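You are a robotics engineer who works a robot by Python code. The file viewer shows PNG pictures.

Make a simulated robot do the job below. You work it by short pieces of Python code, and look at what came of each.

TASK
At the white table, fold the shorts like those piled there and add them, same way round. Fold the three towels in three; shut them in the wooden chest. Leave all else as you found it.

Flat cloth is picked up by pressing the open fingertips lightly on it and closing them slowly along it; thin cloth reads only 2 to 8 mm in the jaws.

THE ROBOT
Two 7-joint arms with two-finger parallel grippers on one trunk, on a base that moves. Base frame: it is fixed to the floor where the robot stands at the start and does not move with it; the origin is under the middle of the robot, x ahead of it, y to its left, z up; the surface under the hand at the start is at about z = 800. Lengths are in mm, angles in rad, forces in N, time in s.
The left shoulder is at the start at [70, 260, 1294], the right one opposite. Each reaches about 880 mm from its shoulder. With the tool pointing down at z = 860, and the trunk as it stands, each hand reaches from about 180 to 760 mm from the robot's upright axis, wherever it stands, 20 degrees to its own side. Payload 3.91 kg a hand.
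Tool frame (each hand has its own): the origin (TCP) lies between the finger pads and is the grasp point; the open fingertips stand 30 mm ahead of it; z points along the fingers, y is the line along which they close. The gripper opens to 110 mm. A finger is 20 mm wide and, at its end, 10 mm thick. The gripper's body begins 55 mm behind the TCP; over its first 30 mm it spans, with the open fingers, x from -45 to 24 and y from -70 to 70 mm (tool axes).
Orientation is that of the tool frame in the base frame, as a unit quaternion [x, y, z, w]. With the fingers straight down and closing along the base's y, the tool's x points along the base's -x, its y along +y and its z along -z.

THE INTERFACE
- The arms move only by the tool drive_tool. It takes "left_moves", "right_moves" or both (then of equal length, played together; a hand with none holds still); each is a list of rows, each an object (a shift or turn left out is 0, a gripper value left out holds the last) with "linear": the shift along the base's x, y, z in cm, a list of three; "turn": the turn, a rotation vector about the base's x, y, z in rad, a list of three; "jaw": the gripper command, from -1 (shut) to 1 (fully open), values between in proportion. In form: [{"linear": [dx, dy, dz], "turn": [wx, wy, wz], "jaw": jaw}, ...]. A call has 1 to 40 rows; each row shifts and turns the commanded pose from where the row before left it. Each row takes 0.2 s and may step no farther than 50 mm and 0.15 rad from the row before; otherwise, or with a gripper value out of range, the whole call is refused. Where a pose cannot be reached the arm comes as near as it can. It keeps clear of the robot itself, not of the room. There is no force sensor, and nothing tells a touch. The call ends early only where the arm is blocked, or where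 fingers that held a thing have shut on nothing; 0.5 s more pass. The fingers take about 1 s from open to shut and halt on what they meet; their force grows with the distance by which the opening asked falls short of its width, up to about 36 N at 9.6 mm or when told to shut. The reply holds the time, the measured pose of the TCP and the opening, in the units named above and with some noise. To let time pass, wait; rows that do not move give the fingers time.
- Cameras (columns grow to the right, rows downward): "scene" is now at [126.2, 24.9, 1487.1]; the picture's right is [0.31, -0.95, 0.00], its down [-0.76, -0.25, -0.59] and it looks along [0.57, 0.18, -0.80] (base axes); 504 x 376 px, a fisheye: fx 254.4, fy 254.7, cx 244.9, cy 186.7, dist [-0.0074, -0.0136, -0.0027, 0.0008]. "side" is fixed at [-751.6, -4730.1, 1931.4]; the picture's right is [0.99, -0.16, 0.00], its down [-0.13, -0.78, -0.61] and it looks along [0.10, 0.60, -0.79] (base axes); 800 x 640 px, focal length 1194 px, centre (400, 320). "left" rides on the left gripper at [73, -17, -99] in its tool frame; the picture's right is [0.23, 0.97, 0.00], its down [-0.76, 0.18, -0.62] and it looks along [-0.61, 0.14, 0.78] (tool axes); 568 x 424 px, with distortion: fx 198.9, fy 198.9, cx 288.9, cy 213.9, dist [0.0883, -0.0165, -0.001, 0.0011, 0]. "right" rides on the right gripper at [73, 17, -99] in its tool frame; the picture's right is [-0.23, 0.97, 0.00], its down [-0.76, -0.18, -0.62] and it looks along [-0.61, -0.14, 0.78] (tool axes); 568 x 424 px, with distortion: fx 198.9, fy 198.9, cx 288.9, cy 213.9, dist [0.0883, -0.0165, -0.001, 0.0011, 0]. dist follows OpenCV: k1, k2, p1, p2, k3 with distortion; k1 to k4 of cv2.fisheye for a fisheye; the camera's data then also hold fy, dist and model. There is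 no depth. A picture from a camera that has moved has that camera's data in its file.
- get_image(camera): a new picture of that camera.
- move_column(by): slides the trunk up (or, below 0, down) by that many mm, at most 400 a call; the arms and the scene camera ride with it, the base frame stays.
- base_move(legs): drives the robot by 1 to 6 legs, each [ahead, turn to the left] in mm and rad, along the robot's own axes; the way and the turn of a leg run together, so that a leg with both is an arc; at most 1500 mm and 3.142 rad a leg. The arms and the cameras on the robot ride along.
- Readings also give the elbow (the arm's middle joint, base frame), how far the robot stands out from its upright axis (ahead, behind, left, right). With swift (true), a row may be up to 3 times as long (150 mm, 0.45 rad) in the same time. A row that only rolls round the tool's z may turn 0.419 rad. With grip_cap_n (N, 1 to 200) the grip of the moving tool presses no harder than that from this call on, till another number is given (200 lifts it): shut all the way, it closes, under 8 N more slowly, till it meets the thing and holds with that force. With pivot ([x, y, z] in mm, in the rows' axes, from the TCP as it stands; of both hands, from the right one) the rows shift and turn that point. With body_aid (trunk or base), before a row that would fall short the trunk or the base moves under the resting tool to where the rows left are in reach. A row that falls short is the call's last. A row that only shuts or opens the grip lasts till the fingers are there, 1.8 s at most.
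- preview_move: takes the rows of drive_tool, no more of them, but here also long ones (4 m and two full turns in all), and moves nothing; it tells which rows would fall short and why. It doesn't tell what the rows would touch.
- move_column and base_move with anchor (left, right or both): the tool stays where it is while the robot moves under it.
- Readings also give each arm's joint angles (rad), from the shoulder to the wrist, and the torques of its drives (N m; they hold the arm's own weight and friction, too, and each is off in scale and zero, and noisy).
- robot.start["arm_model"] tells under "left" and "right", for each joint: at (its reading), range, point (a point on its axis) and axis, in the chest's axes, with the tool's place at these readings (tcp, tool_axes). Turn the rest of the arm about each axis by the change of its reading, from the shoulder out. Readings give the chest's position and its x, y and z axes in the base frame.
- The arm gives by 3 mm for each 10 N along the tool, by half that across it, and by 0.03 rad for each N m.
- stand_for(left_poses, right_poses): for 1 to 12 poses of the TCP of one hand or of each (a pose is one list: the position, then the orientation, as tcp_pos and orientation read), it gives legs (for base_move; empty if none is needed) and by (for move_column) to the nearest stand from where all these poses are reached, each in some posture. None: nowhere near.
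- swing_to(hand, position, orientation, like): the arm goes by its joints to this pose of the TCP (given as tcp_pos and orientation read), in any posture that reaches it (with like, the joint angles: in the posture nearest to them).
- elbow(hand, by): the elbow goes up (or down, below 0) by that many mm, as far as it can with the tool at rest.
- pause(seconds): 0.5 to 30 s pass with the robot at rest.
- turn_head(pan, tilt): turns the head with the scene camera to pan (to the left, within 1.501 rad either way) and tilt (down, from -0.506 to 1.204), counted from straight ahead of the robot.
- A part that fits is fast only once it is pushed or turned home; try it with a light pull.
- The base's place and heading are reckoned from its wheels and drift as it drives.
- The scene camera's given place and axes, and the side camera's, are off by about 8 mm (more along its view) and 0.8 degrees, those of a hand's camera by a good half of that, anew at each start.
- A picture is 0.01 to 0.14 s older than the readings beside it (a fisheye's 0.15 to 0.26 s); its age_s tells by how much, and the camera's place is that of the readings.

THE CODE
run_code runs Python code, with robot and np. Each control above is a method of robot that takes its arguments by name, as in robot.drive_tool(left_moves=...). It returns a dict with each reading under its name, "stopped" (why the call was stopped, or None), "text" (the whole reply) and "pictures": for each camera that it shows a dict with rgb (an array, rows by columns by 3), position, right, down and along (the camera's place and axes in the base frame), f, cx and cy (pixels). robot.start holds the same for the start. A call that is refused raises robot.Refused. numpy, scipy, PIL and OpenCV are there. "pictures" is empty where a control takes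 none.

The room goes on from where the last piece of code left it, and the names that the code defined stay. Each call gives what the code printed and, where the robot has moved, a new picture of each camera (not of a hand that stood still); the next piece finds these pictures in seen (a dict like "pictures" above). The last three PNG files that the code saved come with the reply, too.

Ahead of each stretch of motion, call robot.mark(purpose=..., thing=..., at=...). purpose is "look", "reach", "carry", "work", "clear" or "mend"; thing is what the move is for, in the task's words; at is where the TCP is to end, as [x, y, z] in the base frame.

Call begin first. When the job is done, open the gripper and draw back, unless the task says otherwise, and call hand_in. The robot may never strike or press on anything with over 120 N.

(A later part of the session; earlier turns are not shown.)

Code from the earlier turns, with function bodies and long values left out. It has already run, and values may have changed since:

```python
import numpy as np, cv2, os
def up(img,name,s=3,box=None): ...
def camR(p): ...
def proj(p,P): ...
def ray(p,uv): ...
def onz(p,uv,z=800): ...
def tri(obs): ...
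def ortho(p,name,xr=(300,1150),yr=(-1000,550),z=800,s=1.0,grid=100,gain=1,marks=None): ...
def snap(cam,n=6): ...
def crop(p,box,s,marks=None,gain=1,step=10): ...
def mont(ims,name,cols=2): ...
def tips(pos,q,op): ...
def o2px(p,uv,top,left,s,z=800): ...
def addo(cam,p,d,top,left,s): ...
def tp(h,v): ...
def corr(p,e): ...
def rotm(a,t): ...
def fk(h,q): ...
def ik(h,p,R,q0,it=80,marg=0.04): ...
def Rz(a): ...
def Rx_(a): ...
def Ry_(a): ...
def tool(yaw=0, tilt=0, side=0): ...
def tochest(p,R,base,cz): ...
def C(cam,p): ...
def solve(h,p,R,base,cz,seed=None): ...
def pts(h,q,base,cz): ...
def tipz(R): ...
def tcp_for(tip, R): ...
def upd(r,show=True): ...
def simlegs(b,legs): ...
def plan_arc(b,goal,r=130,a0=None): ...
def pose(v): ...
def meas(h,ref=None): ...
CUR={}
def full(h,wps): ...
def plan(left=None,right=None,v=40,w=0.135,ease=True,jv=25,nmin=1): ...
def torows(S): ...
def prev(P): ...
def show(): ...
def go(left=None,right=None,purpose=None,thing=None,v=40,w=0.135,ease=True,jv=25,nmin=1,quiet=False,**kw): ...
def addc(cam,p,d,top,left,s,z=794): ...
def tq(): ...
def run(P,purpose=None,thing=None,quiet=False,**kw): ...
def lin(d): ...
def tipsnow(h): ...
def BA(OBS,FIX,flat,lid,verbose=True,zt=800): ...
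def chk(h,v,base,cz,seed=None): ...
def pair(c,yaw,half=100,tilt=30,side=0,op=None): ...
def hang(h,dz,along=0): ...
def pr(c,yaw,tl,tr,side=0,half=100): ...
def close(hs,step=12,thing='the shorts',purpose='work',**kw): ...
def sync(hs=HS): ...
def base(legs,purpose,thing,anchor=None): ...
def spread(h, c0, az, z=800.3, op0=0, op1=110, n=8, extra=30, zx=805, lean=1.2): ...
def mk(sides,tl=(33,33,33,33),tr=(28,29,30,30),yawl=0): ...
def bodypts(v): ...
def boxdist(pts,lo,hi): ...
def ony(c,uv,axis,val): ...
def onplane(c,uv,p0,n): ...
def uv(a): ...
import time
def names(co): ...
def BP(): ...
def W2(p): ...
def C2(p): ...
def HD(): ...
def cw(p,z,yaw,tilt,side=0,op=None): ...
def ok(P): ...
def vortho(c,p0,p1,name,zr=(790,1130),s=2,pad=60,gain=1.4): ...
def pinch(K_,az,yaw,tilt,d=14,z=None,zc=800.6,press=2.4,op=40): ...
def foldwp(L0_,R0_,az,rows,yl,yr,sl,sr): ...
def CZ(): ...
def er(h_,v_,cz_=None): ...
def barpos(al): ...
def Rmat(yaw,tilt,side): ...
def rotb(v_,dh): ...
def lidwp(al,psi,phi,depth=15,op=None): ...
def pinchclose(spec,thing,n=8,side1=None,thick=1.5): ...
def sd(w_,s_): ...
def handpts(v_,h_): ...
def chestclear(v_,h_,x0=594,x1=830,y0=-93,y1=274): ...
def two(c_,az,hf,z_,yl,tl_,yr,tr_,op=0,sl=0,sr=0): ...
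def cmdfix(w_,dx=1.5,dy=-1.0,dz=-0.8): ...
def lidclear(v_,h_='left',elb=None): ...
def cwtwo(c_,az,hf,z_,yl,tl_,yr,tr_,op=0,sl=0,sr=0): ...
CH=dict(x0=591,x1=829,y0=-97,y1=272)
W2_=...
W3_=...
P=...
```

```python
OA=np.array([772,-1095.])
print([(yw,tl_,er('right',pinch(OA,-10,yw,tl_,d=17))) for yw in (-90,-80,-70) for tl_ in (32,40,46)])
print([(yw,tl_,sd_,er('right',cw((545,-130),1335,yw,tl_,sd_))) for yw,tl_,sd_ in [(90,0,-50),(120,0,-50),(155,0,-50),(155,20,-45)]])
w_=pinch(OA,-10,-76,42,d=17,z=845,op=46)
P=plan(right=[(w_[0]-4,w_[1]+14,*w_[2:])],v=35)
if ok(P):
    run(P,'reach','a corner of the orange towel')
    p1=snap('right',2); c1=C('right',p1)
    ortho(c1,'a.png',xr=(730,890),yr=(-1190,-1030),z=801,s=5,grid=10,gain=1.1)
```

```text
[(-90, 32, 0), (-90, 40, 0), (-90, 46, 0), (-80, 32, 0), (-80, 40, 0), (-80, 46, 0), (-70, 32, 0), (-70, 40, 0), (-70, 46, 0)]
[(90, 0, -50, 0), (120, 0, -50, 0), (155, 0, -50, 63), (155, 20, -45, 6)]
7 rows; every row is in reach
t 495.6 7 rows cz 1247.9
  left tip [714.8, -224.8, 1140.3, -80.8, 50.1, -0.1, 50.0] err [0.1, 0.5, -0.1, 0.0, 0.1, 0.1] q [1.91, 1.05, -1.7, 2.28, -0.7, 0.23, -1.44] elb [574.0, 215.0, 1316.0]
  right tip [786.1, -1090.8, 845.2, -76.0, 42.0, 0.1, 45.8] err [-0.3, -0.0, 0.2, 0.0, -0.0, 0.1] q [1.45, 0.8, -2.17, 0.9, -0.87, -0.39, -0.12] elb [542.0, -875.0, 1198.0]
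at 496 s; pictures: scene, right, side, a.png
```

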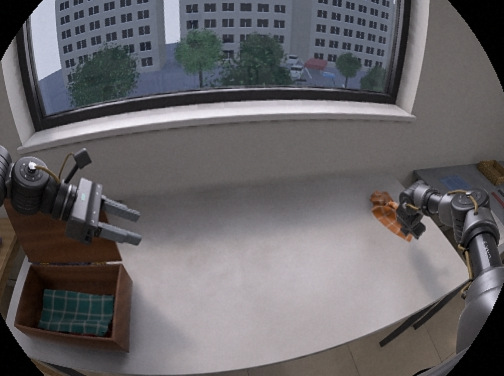

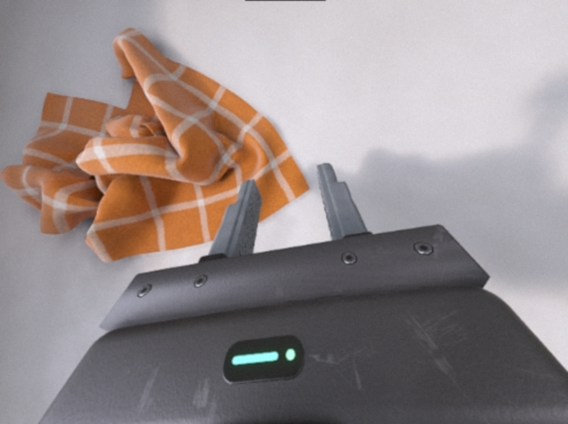

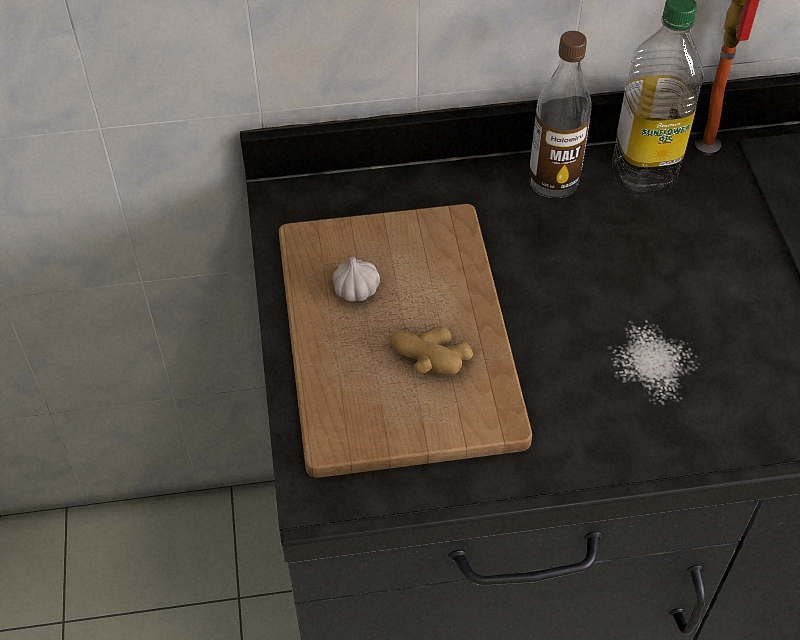

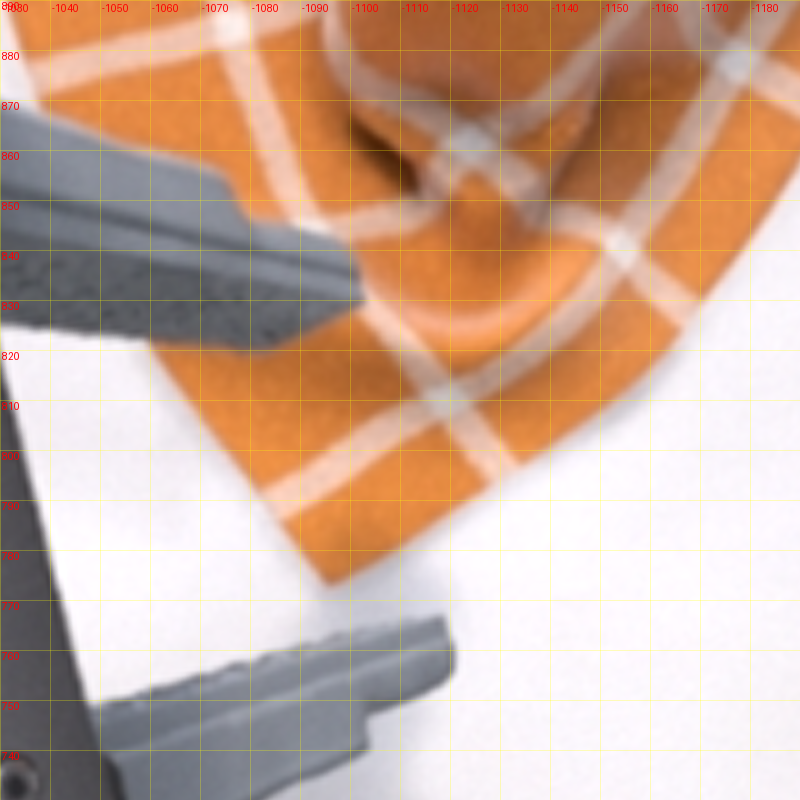

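```python
OA=np.array([773,-1095.5])
P=plan(right=[sd(pinch(OA,-8,-88,35,d=16,op=44),1.4)],v=15)
if ok(P):
    run(P,'reach','a corner of the orange towel')
    pinchclose({'right':-8},'the orange towel',n=9,side1=4)
    go(right=[(800,-1060,885,-80,34,0,0)],purpose='work',thing='the orange towel',v=26)
```

```text
5 rows; right hand would fall short: row 5 (row 5: joint 3 at its end (1 is at the shoulder); short by 4.0 mm and 0.017 rad; another posture of the arm reaches the last pose; with body_aid the robot looks for a place from which the rows are in reach)
right hand would fall short: row 5 (row 5: joint 3 at its end (1 is at the shoulder); short by 4.0 mm and 0.017 rad; another posture of the arm reaches the last pose; with body_aid the robot looks for a place from which the rows are in reach)
at 496 s; pictures: scene, side
```

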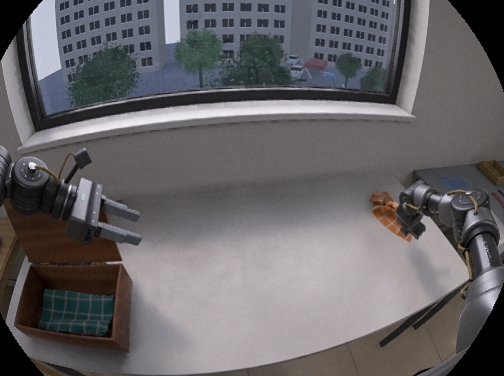

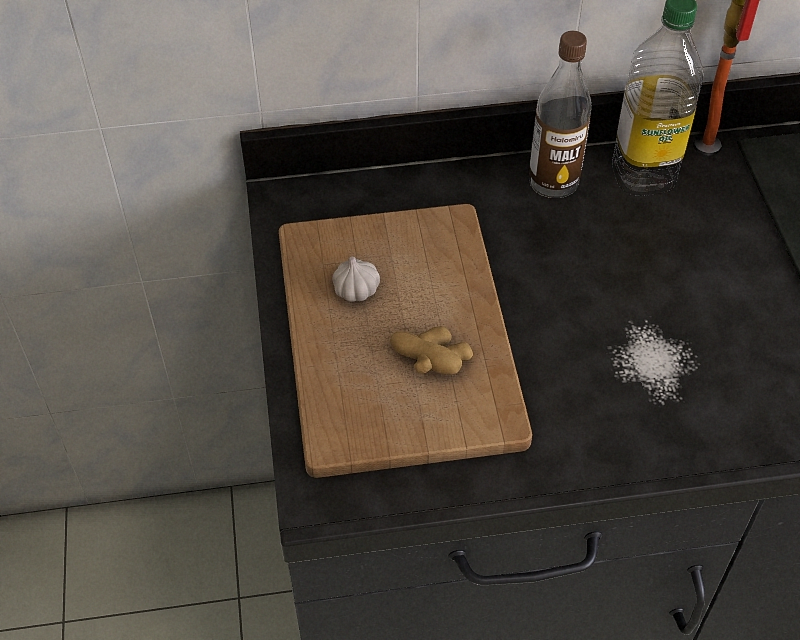

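```python
P=plan(right=[sd(pinch(OA+[0,-1.5],10,-80,42,d=16,op=44),1.4)],v=15)
if ok(P):
    run(P,'reach','a corner of the orange towel')
    p2=snap('right',1); crop(p2,(200,110,380,260),5,gain=1.1).save('a.png')
    pinchclose({'right':10},'the orange towel',n=9,side1=4)
    go(right=[(800,-1060,885,-74,38,0,0)],purpose='work',thing='the orange towel',v=26)
```

```text
5 rows; every row is in reach
t 497.0 5 rows cz 1248.0
  left tip [714.3, -223.9, 1140.4, -80.8, 50.1, -0.1, 50.0] err [-0.4, 1.4, 0.0, 0.0, 0.1, 0.1] q [1.91, 1.05, -1.7, 2.28, -0.7, 0.23, -1.44] elb [574.0, 215.0, 1316.0]
  right tip [789.5, -1100.9, 807.6, -79.6, 42.3, 1.6, 43.0] err [-0.4, 0.2, 2.7, 0.4, 0.3, 0.2] q [1.31, 0.7, -2.14, 0.63, -0.81, -0.3, -0.12] elb [560.0, -846.0, 1154.0]
t 499.2 11 rows cz 1247.9
  left tip [714.1, -224.3, 1140.5, -80.8, 50.1, -0.1, 50.0] err [-0.6, 1.0, 0.1, 0.0, 0.1, 0.1] q [1.91, 1.05, -1.7, 2.28, -0.7, 0.23, -1.44] elb [574.0, 215.0, 1316.0]
  right tip [809.2, -1097.9, 808.2, -80.1, 42.4, 3.9, 2.1] err [-1.0, -0.3, 3.3, -0.1, 0.4, -0.1] q [1.29, 0.64, -2.12, 0.51, -0.78, -0.25, -0.14] elb [571.0, -829.0, 1143.0]
t 500.7 5 rows cz 1251.3
  left tip [714.8, -225.0, 1140.3, -80.8, 50.1, -0.1, 50.0] err [0.1, 0.3, -0.1, 0.0, 0.1, 0.1] q [1.9, 1.05, -1.7, 2.28, -0.69, 0.22, -1.45] elb [575.0, 215.0, 1318.0]
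  right tip [799.1, -1060.3, 885.7, -74.0, 38.1, 0.1, 2.1] err [-0.9, -0.3, 0.7, 0.0, 0.1, 0.1] q [1.56, 0.82, -2.14, 1.0, -0.99, -0.37, -0.12] elb [542.0, -880.0, 1232.0]
at 501 s; pictures: scene, right, side, a.png
```

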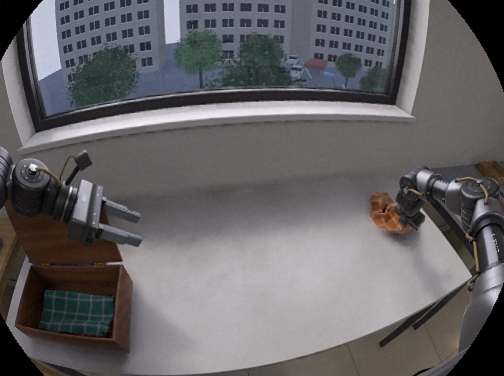

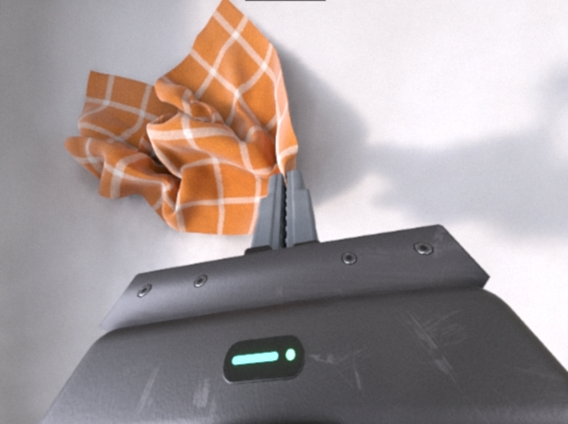

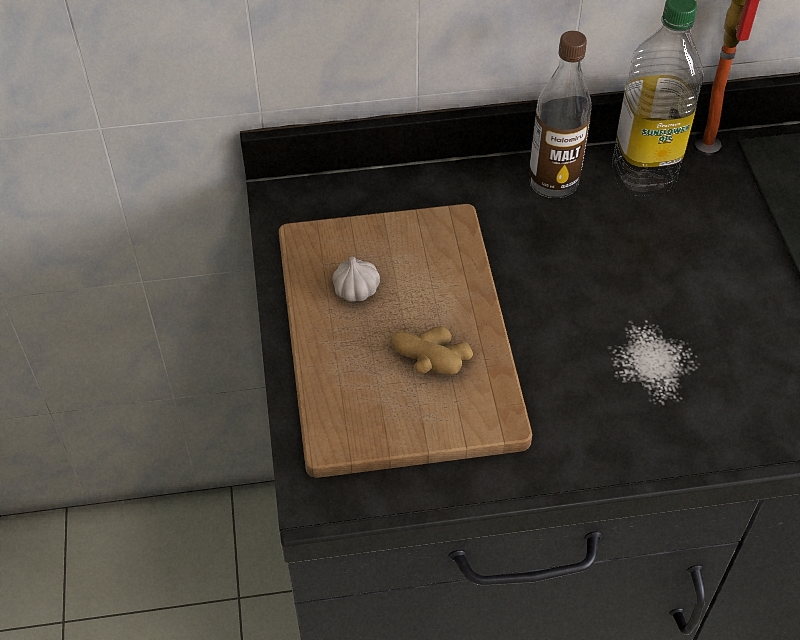

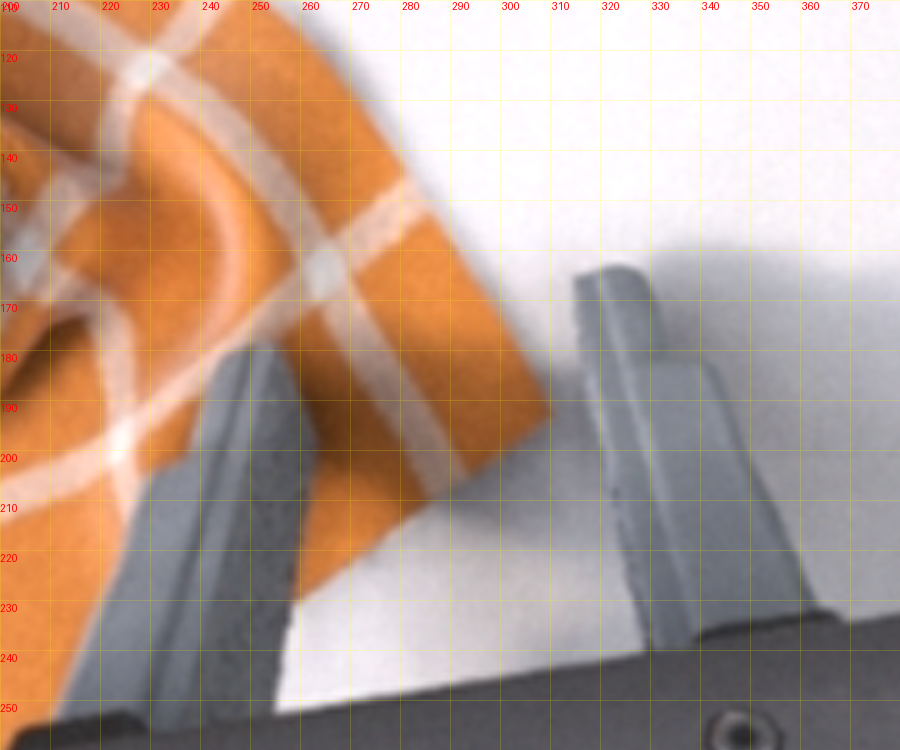

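```python
l0=CUR['left'].copy(); l1=np.array(cw((545,75),1085,-84,80,0,44),float)
P=plan(left=[tuple(l0+(l1-l0)*f_) for f_ in (0.2,0.55,1.0)],right=[(810,-930,1070,-30,38,-5,0),(800,-720,1260,35,34,-25,0),cw((545,-130),1335,90,22,-46,0)],v=42,w=0.13)
if ok(P):
    run(P,'work','the orange towel')
    time.sleep(2.5)
```

```text
24 rows; every row is in reach
t 506.2 24 rows cz 1250.2
  left tip [795.6, -309.1, 1084.8, -89.2, 79.9, -0.0, 44.1] err [-0.4, 1.1, -0.2, 0.3, -0.1, -0.0] q [1.38, 0.86, -1.67, 1.84, -0.09, 0.44, -1.86] elb [631.0, 163.0, 1196.0]
  right tip [775.5, -513.9, 1335.8, 84.4, 22.2, -46.0, 2.1] err [-1.1, 0.5, 0.8, -0.2, 0.2, -0.0] q [2.48, 0.65, -1.75, 2.07, -1.04, 0.07, -1.71] elb [471.0, -820.0, 1498.0]
at 506 s; pictures: scene, right, left, side
```

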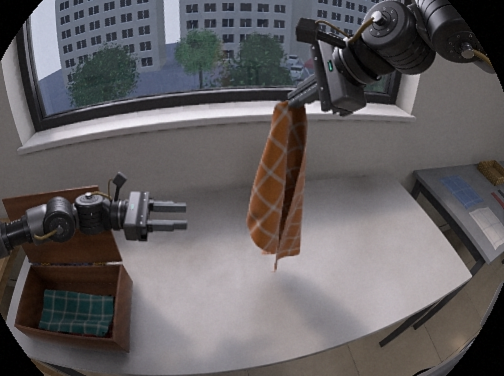

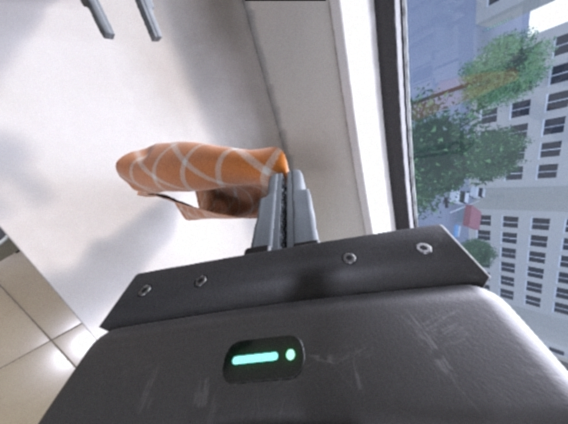

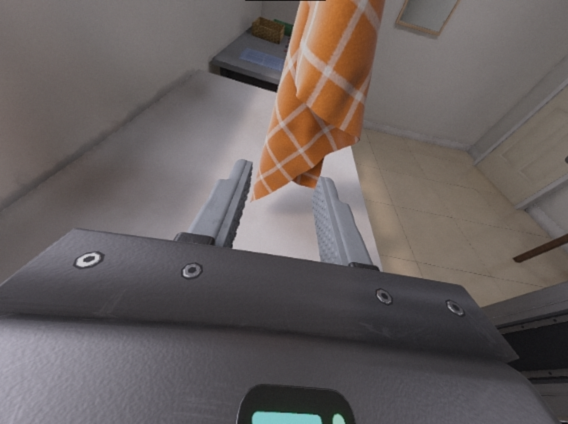

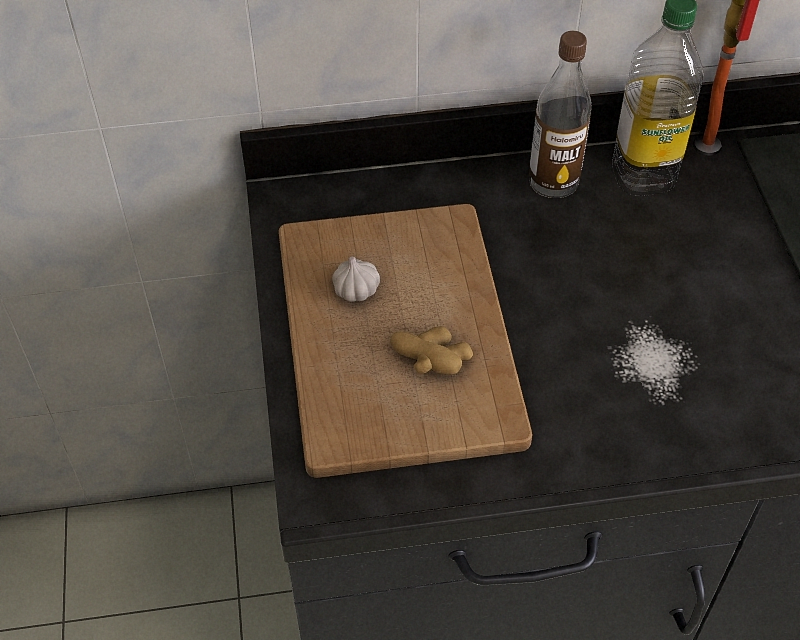

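```python
time.sleep(1.5)
ps=snap('scene',1); pl=snap('left',1); cs=C('scene',ps); cl=C('left',pl)
crop(ps,(210,90,340,300),5,gain=1.4).save('a.png')
crop(pl,(190,0,390,240),4,gain=1.3).save('b.png')
```

```text
at 509 s; pictures: a.png, b.png
```

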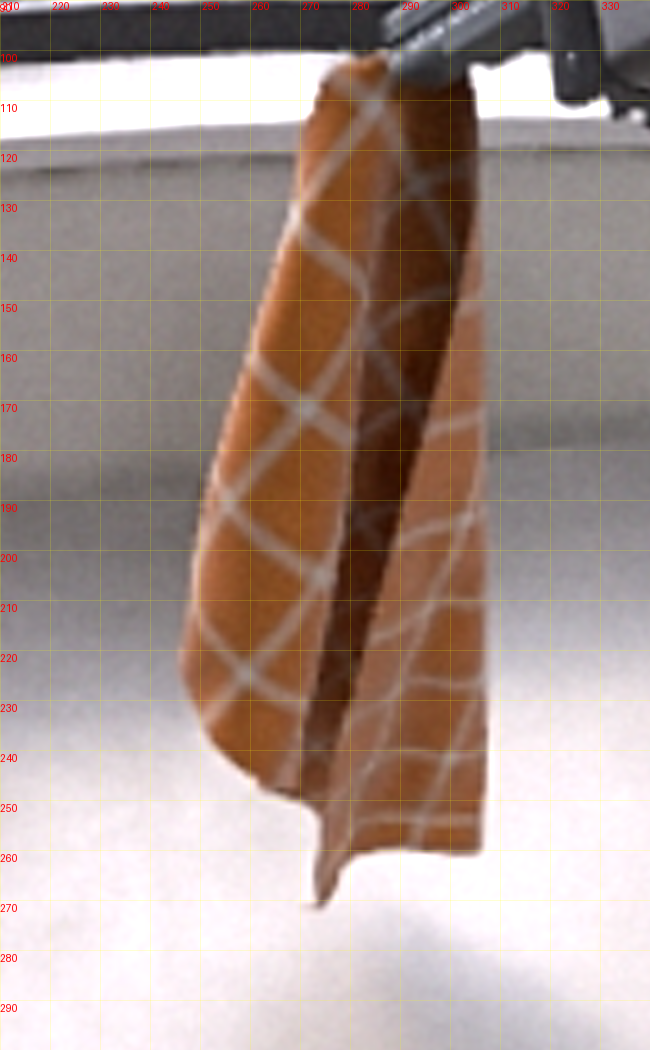

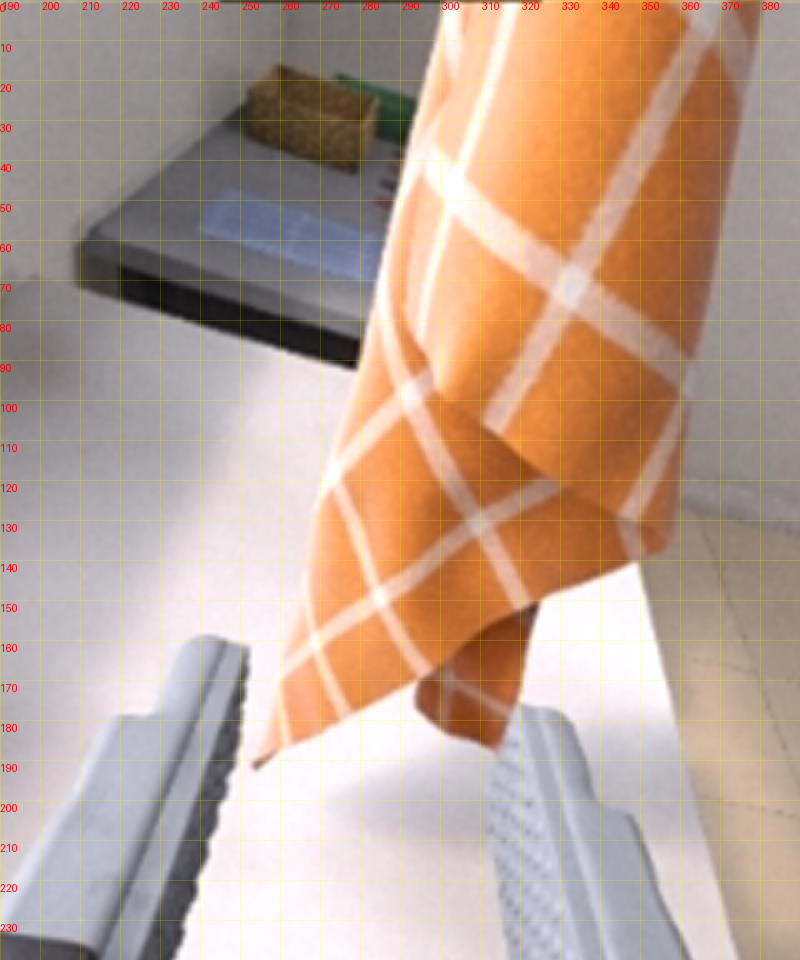

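```python
time.sleep(1.5)
ps=snap('scene',1); pl=snap('left',1); prr=snap('right',1); cs=C('scene',ps); cl=C('left',pl); cr=C('right',prr)
crop(prr,(100,120,310,240),5,gain=1.2).save('a.png')
crop(pl,(240,0,390,200),5,gain=1.0).save('b.png')
crop(ps,(225,170,320,280),8,gain=1.4).save('c.png')
```

```text
at 512 s; pictures: a.png, b.png, c.png
```

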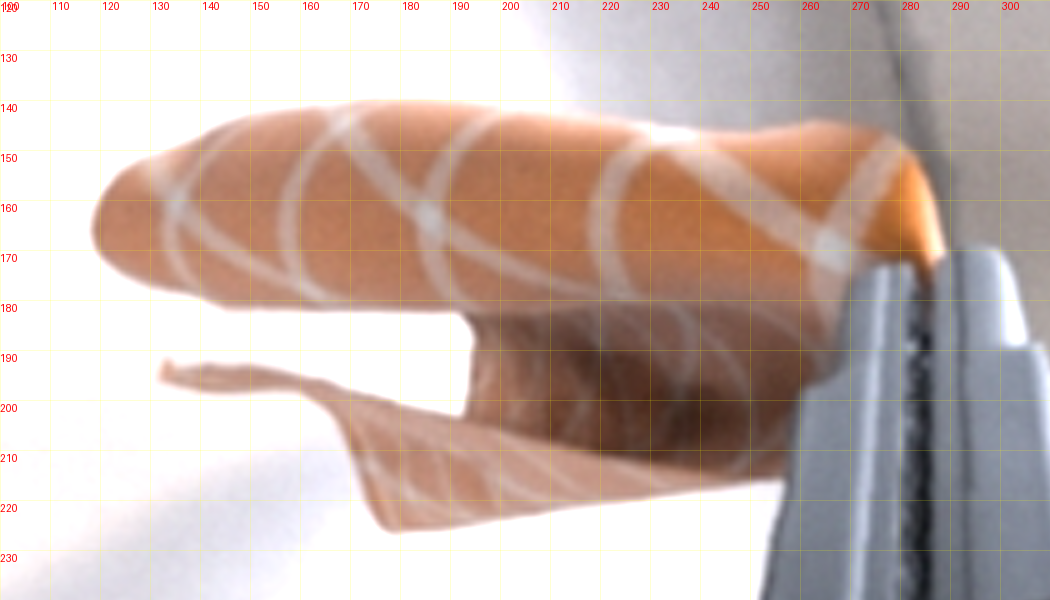

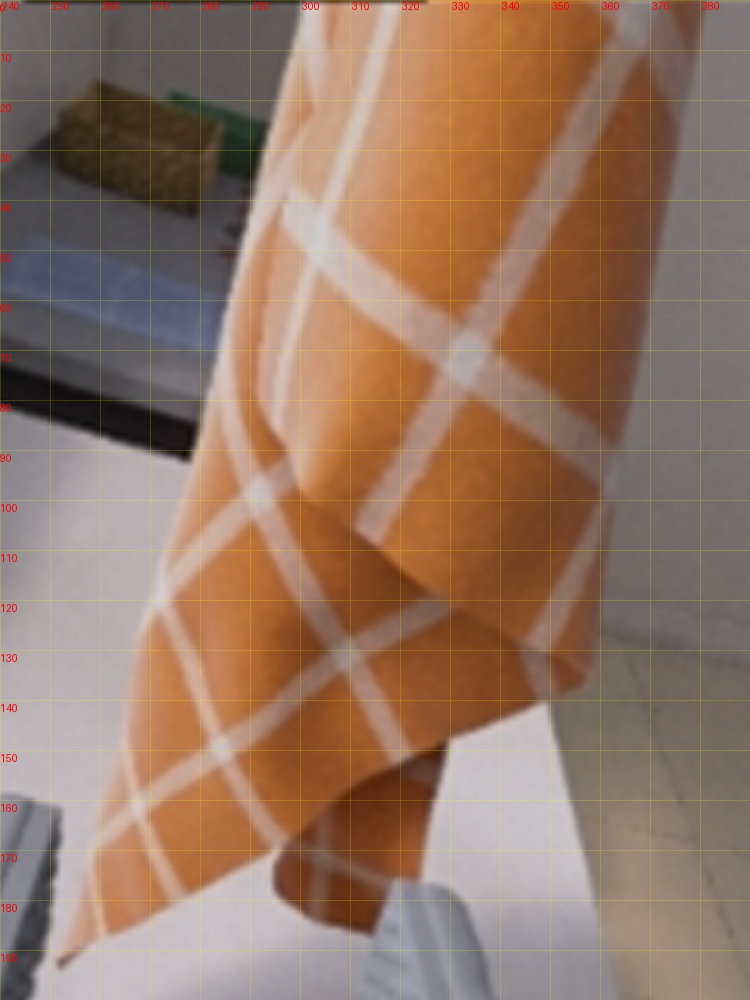

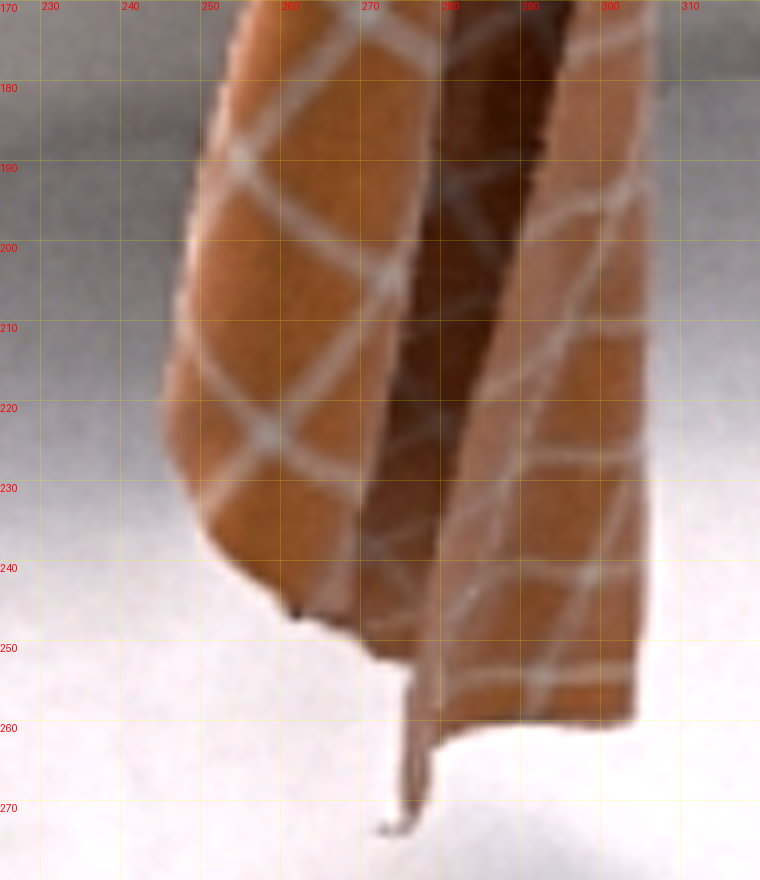

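```python
print([(yw,tl_,er('right',cw((545,-130),1335,yw,tl_,-46))) for yw in (90,110,125) for tl_ in (0,-15,-25)])
P=plan(right=[cw((545,-130),1335,100,-15,-46,0)],v=20,w=0.08)
if ok(P):
    run(P,'work','the orange towel')
    time.sleep(2.5)
    ps=snap('scene',1); pl=snap('left',1); prr=snap('right',1); cs=C('scene',ps); cl=C('left',pl); cr=C('right',prr)
    crop(ps,(210,90,340,300),5,gain=1.4).save('a.png')
    crop(pl,(200,0,400,220),4,gain=1.1).save('b.png')
```

```text
[(90, 0, 0), (90, -15, 0), (90, -25, 0), (110, 0, 0), (110, -15, 0), (110, -25, 0), (125, 0, 149), (125, -15, 0), (125, -25, 0)]
9 rows; every row is in reach
t 515.4 9 rows cz 1248.7
  left tip [795.9, -309.3, 1084.4, -89.1, 79.9, -0.1, 44.1] err [-0.2, 0.9, -0.6, 0.4, -0.1, -0.1] q [1.38, 0.86, -1.67, 1.84, -0.09, 0.44, -1.86] elb [631.0, 163.0, 1196.0]
  right tip [776.2, -514.6, 1335.5, 94.9, -15.2, -46.0, 2.1] err [-0.4, -0.3, 0.5, 0.4, -0.2, -0.0] q [2.7, 0.2, -2.01, 1.97, -1.25, 0.16, -1.56] elb [457.0, -660.0, 1584.0]
at 517 s; pictures: scene, right, side, a.png, b.png
```

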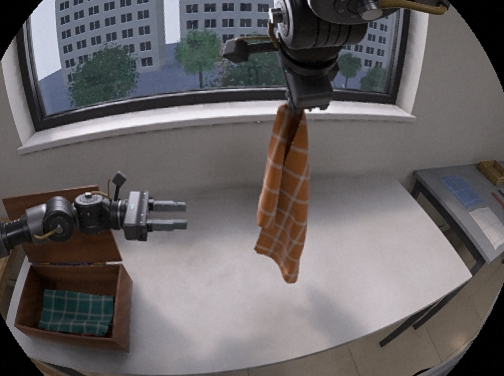

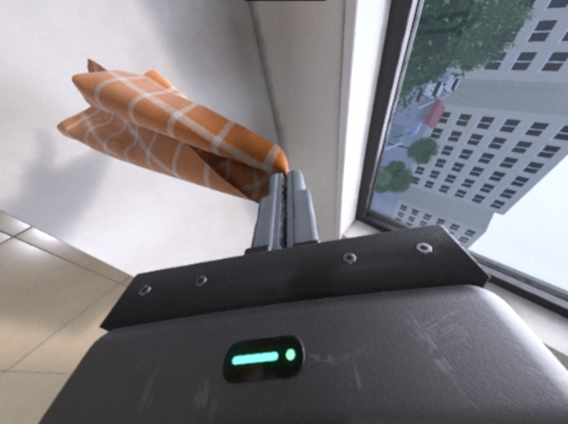

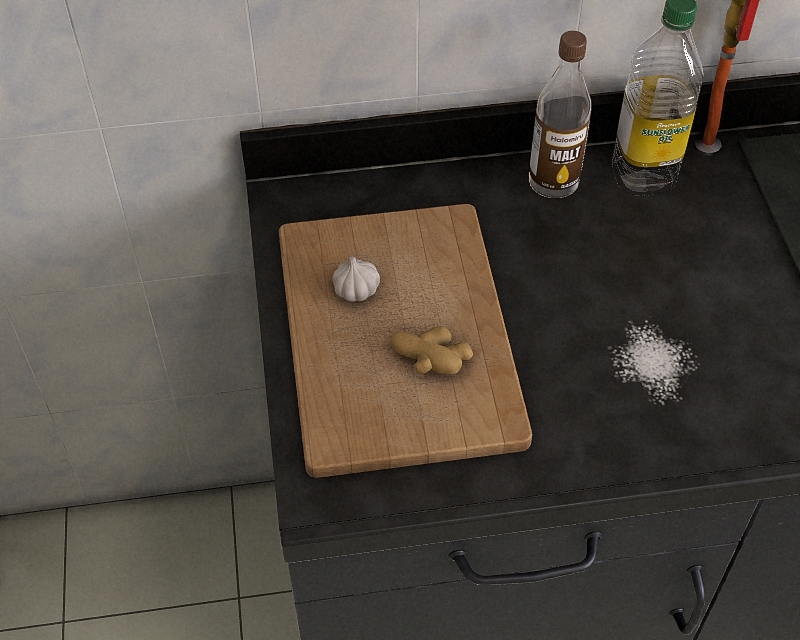

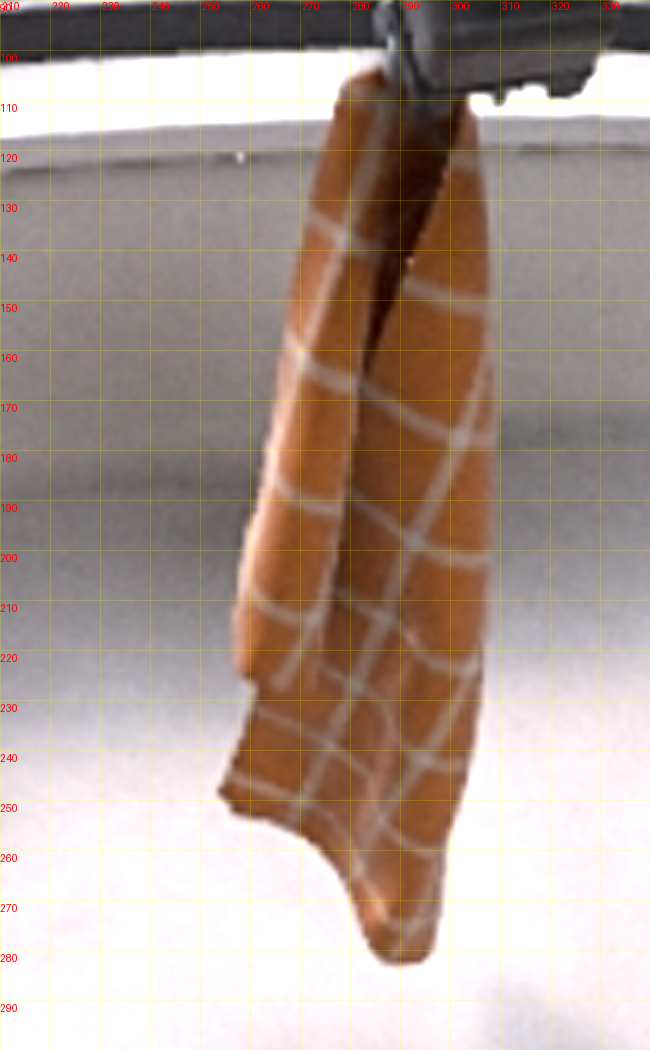

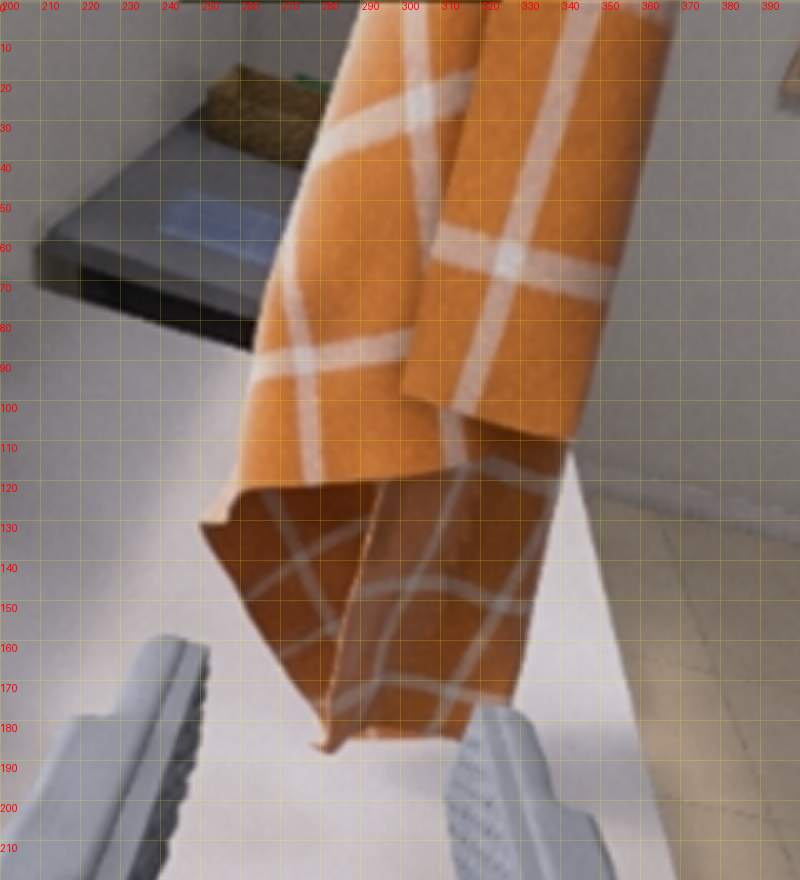

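```python
import inspect
show()
```

```text
  left tip [795.9, -309.3, 1084.4, -89.1, 79.9, -0.1, 44.1] err [-0.2, 0.9, -0.6, 0.4, -0.1, -0.1] q [1.38, 0.86, -1.67, 1.84, -0.09, 0.44, -1.86] elb [631.0, 163.0, 1196.0]
  right tip [776.2, -514.6, 1335.5, 94.9, -15.2, -46.0, 2.1] err [-0.4, -0.3, 0.5, 0.4, -0.2, -0.0] q [2.7, 0.2, -2.01, 1.97, -1.25, 0.16, -1.56] elb [457.0, -660.0, 1584.0]
at 517 s; pictures: none, as the robot has not moved
```

```python
cl=C('left',snap('left')); cs=C('scene',snap('scene')); cr=C('right',snap('right'))
crop(cl,(220,40,420,260),4,gain=1.3).save('a.png')
crop(cs,(190,90,330,300),5,gain=1.2).save('b.png')
crop(cr,(0,0,568,424),1.7,gain=1.2,step=50).save('c.png')
print(tri([(cl,(300,99)),(cs,(257,218))]), tri([(cl,(282,187)),(cs,(254,249))]))
```

```text
(array([ 779.80396945, -467.2274515 , 1077.39317916]), [9.6, 9.6]) (array([ 780.93173929, -463.87096437,  949.7842786 ]), [0.3, 0.3])
at 517 s; pictures: a.png, b.png, c.png
```

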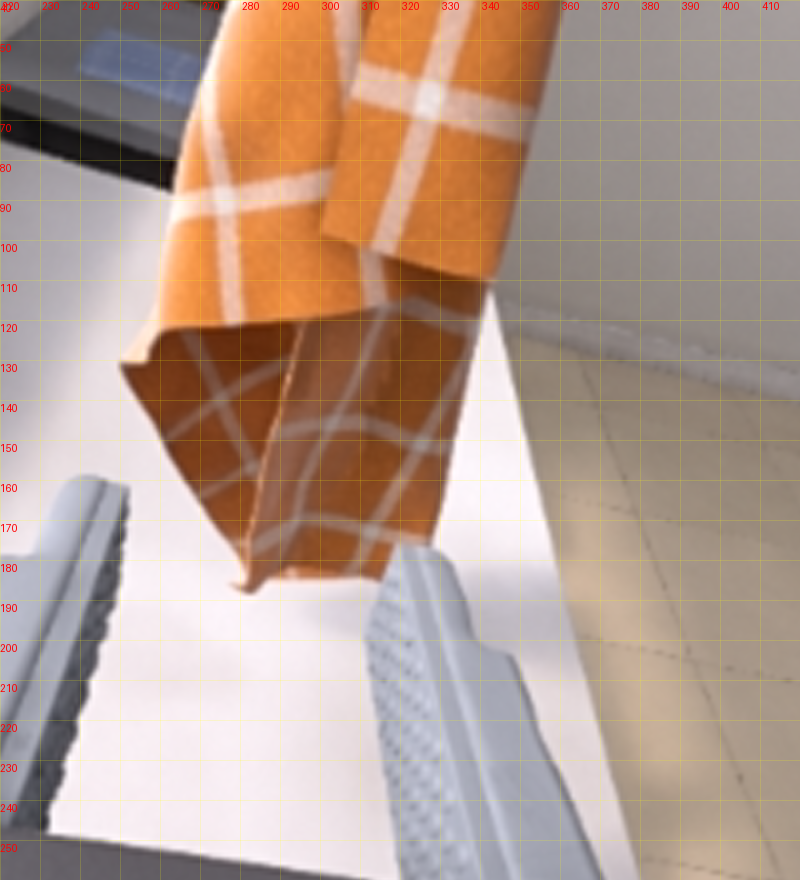

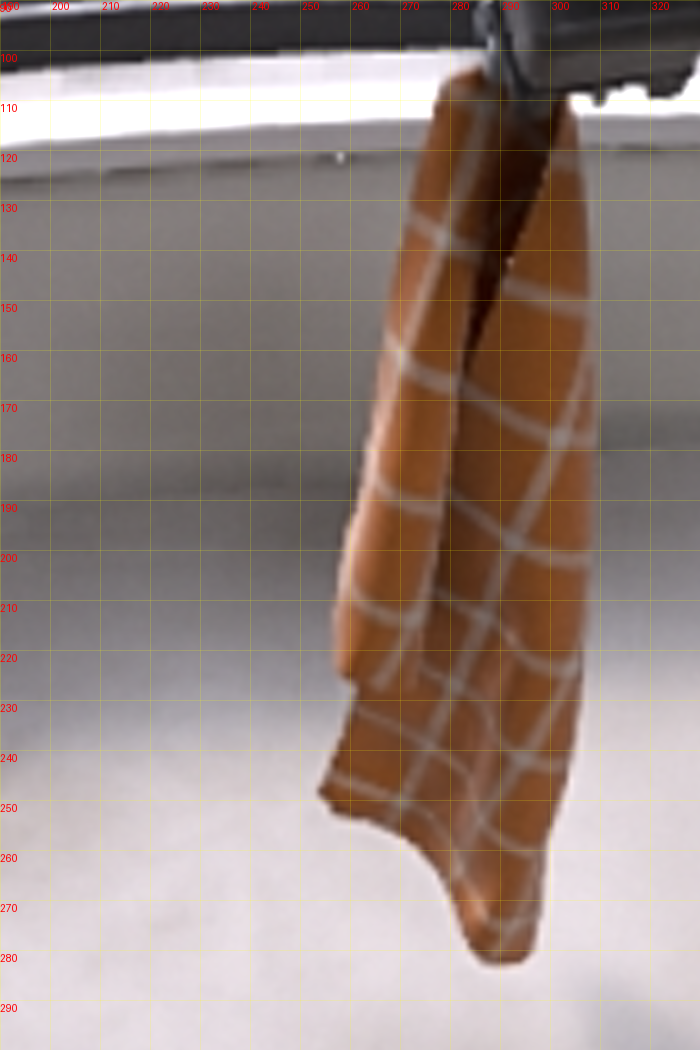

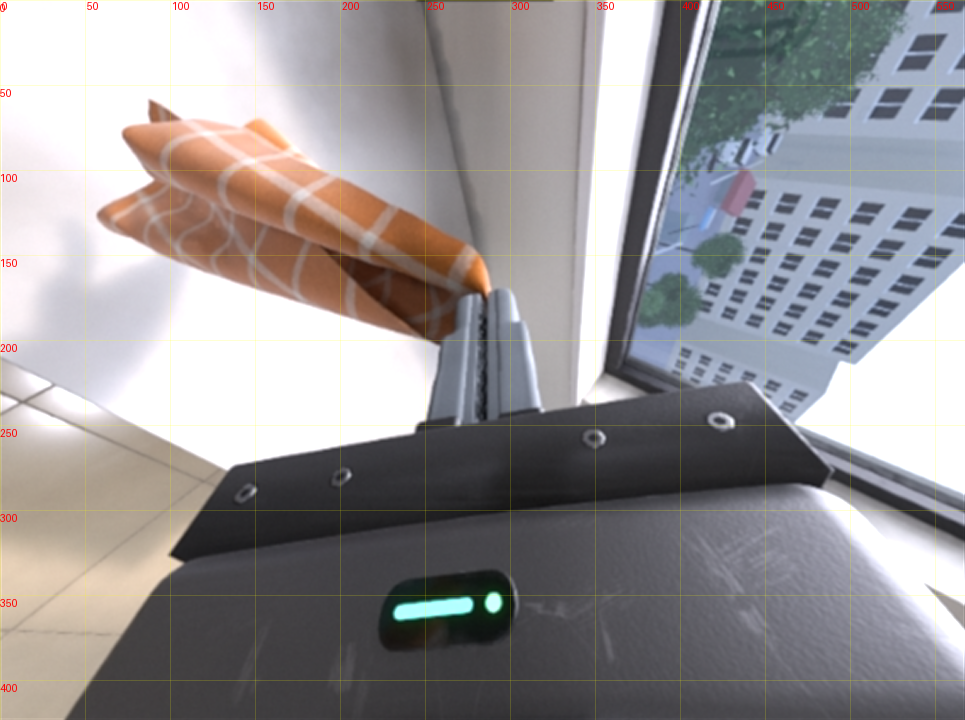

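```python
def epi(c1,uv,ts):
    d_=ray(c1,uv)[0]; return np.array(c1['position'])+np.outer(ts,d_)
ts=np.arange(220,400,10.)
mk=[];mk2=[]
for uv in [(300,98.5),(342,110),(259,122)]:
    P_=epi(cl,uv,ts); mk+=list(proj(cs,P_)); mk2+=list(proj(cr,P_))
    print(uv); 
    for a_,b_,c_ in zip(P_[::2],proj(cs,P_)[::2],proj(cr,P_)[::2]): print('  ',np.round(a_),np.round(b_,1),np.round(c_,1))
crop(cs,(230,170,320,290),8,marks=mk,gain=1.5).save('b.png')
crop(cr,(40,40,200,160),6,marks=mk2,gain=1.1).save('c.png')
```

```text
(300, 98.5)
   [ 790. -411. 1104.] [231.4 204.8] [83.3 -5.5]
   [ 789. -430. 1098.] [240.2 206.2] [99.4 24.5]
   [ 788. -449. 1092.] [248.8 207.7] [113.2  49.9]
   [ 786. -468. 1085.] [257.3 209. ] [125.   71.4]
   [ 785. -486. 1079.] [265.5 210.4] [135.2  89.9]
   [ 784. -505. 1073.] [273.5 211.7] [143.9 105.8]
   [ 782. -524. 1067.] [281.3 212.9] [151.5 119.6]
   [ 781. -543. 1061.] [288.9 214.1] [158.2 131.8]
   [ 780. -562. 1054.] [296.2 215.2] [164.1 142.6]
(342, 110)
   [ 750. -404. 1106.] [231.4 217.5] [23.7 -4.7]
   [ 745. -423. 1100.] [240.9 220.2] [41.2 28.2]
   [ 740. -441. 1094.] [250.1 222.8] [56.5 56.5]
   [ 735. -460. 1088.] [259.3 225.3] [69.9 80.6]
   [ 730. -478. 1082.] [268.3 227.7] [ 81.5 101.3]
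   [ 725. -497. 1076.] [277.1 230.1] [ 91.6 119.3]
   [ 720. -515. 1070.] [285.8 232.4] [100.4 135. ]
   [ 715. -533. 1064.] [294.2 234.6] [108.1 148.8]
   [ 710. -552. 1058.] [302.4 236.7] [114.9 161. ]
(259, 122)
   [ 825. -400. 1078.] [224.8 203.8] [101.6 -28.5]
   [ 826. -418. 1070.] [232.4 205.1] [116.3  -0.8]
   [ 828. -436. 1061.] [239.8 206.4] [128.8  22.6]
   [ 830. -454. 1053.] [247.  207.6] [139.5  42.6]
   [ 832. -472. 1044.] [254.  208.8] [148.8  59.7]
   [ 834. -490. 1036.] [260.8 209.9] [156.8  74.6]
   [ 835. -508. 1027.] [267.3 210.9] [163.8  87.5]
   [ 837. -526. 1019.] [273.6 212. ] [169.9  98.9]
   [ 839. -544. 1010.] [279.6 212.9] [175.3 109. ]
at 517 s; pictures: b.png, c.png
```

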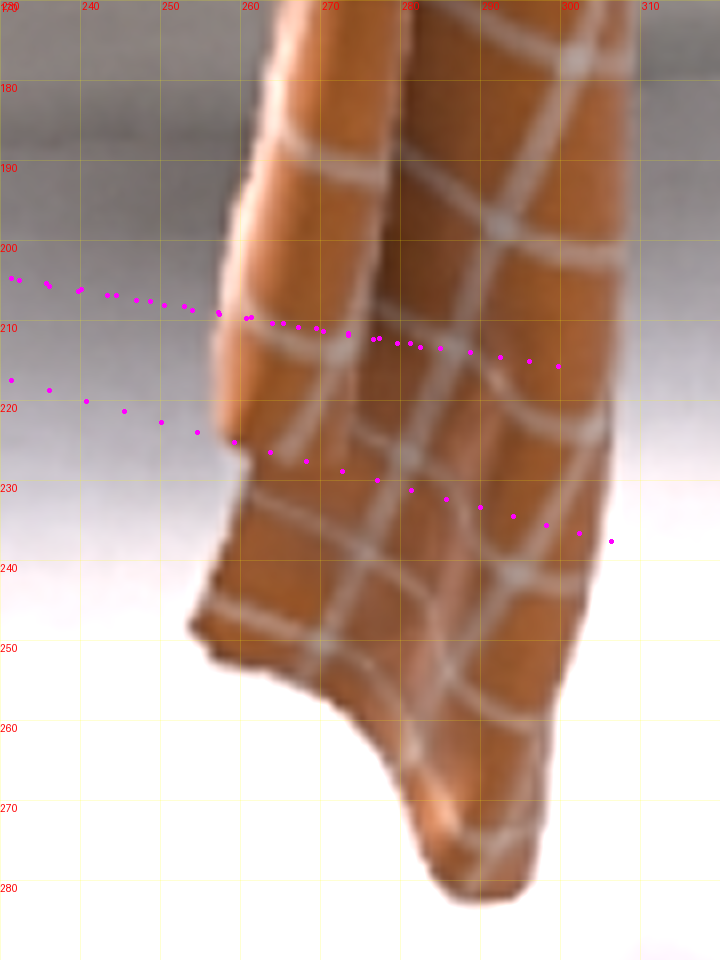

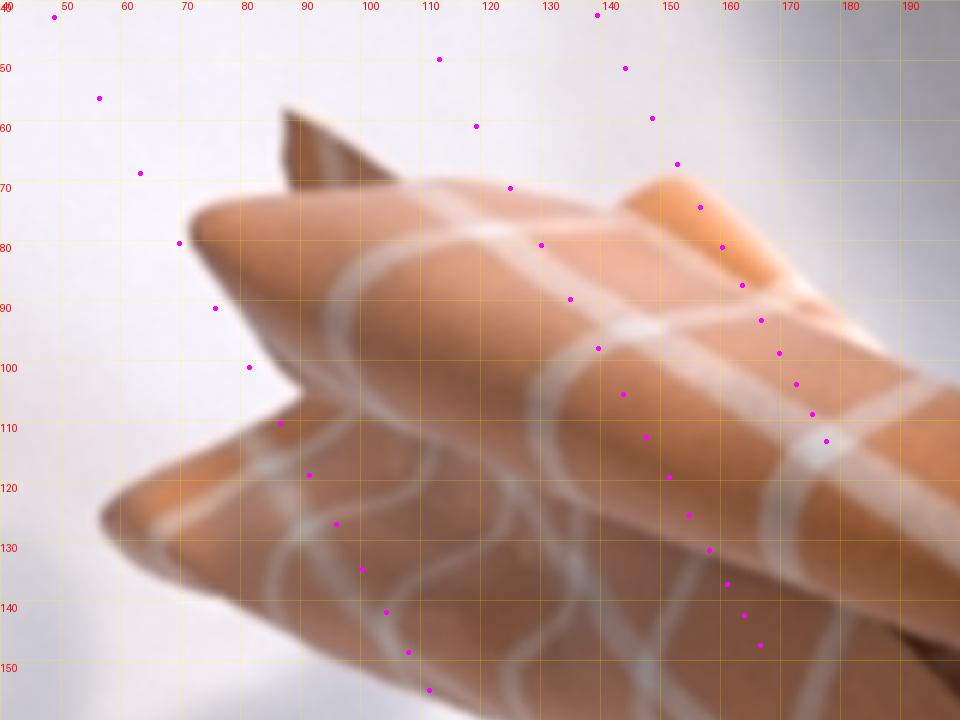

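```python
print(tri([(cl,(327,65)),(cr,(121,78))]))
print(tri([(cl,(316,103)),(cr,(107,71))]))
print(tri([(cl,(342,110)),(cr,(72,77))]), tri([(cl,(342,110)),(cs,(259,225))]))
print(tri([(cl,(308,59)),(cr,(143,77))]))
print(tri([(cl,(259,122)),(cr,(153,70))]))
print(tri([(cl,(282,187)),(cr,(87,58)),(cs,(254,249))]))
am=robot.start['arm_model']
print([ (np.round(j['range'],2).tolist()) for j in am['right']['joints']] if 'joints' in am['right'] else am['right'].keys())
print(C2(CUR['right'][:2]),C2(CUR['left'][:2]))
for rp in [(550,-130),(500,-60),(480,0),(450,60),(420,-60)]:
    row=[]
    for th in (20,35,50,65,80,95):
        row.append(er('right',cw(rp,1335,100+th,-15,-46,0)))
    row2=[]
    for ly in (-105,-120,-135,-150,-165):
        row2.append(er('left',cw((rp[0]+10,rp[1]+30),1100,ly,80,0,0)))
    print(rp,row,row2)
```

```text
(array([ 768.67885211, -464.5386286 , 1122.71848605]), [1.3, 1.3])
(array([ 768.62970347, -461.70279818, 1087.69531947]), [1.4, 1.4])
(array([ 737.40012142, -457.18494741, 1089.02398167]), [1.5, 1.5]) (array([ 735.51277612, -459.05347002, 1088.21442594]), [0.2, 0.2])
(array([ 788.80105298, -470.12261095, 1121.81148714]), [1.1, 1.1])
(array([ 832.23308833, -483.6300027 , 1038.3340014 ]), [0.8, 0.8])
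(array([ 782.94179853, -463.8527581 ,  949.44895874]), [2.2, 3.2, 1.2])
dict_keys(['at', 'range', 'point', 'axis', 'slides', 'tcp', 'tool_axes'])
[ 545. -130.] [545.  75.]
(550, -130) [0, 134, 118, 59, 0, 0] [0, 0, 0, 107, 142]
(500, -60) [0, 144, 154, 109, 50, 0] [0, 0, 0, 81, 88]
(480, 0) [0, 138, 140, 132, 74, 15] [0, 0, 0, 24, 60]
(450, 60) [0, 137, 132, 147, 98, 39] [0, 0, 0, 2, 38]
(420, -60) [0, 173, 175, 160, 102, 45] [0, 0, 0, 0, 25]
at 517 s; pictures: none, as the robot has not moved
```

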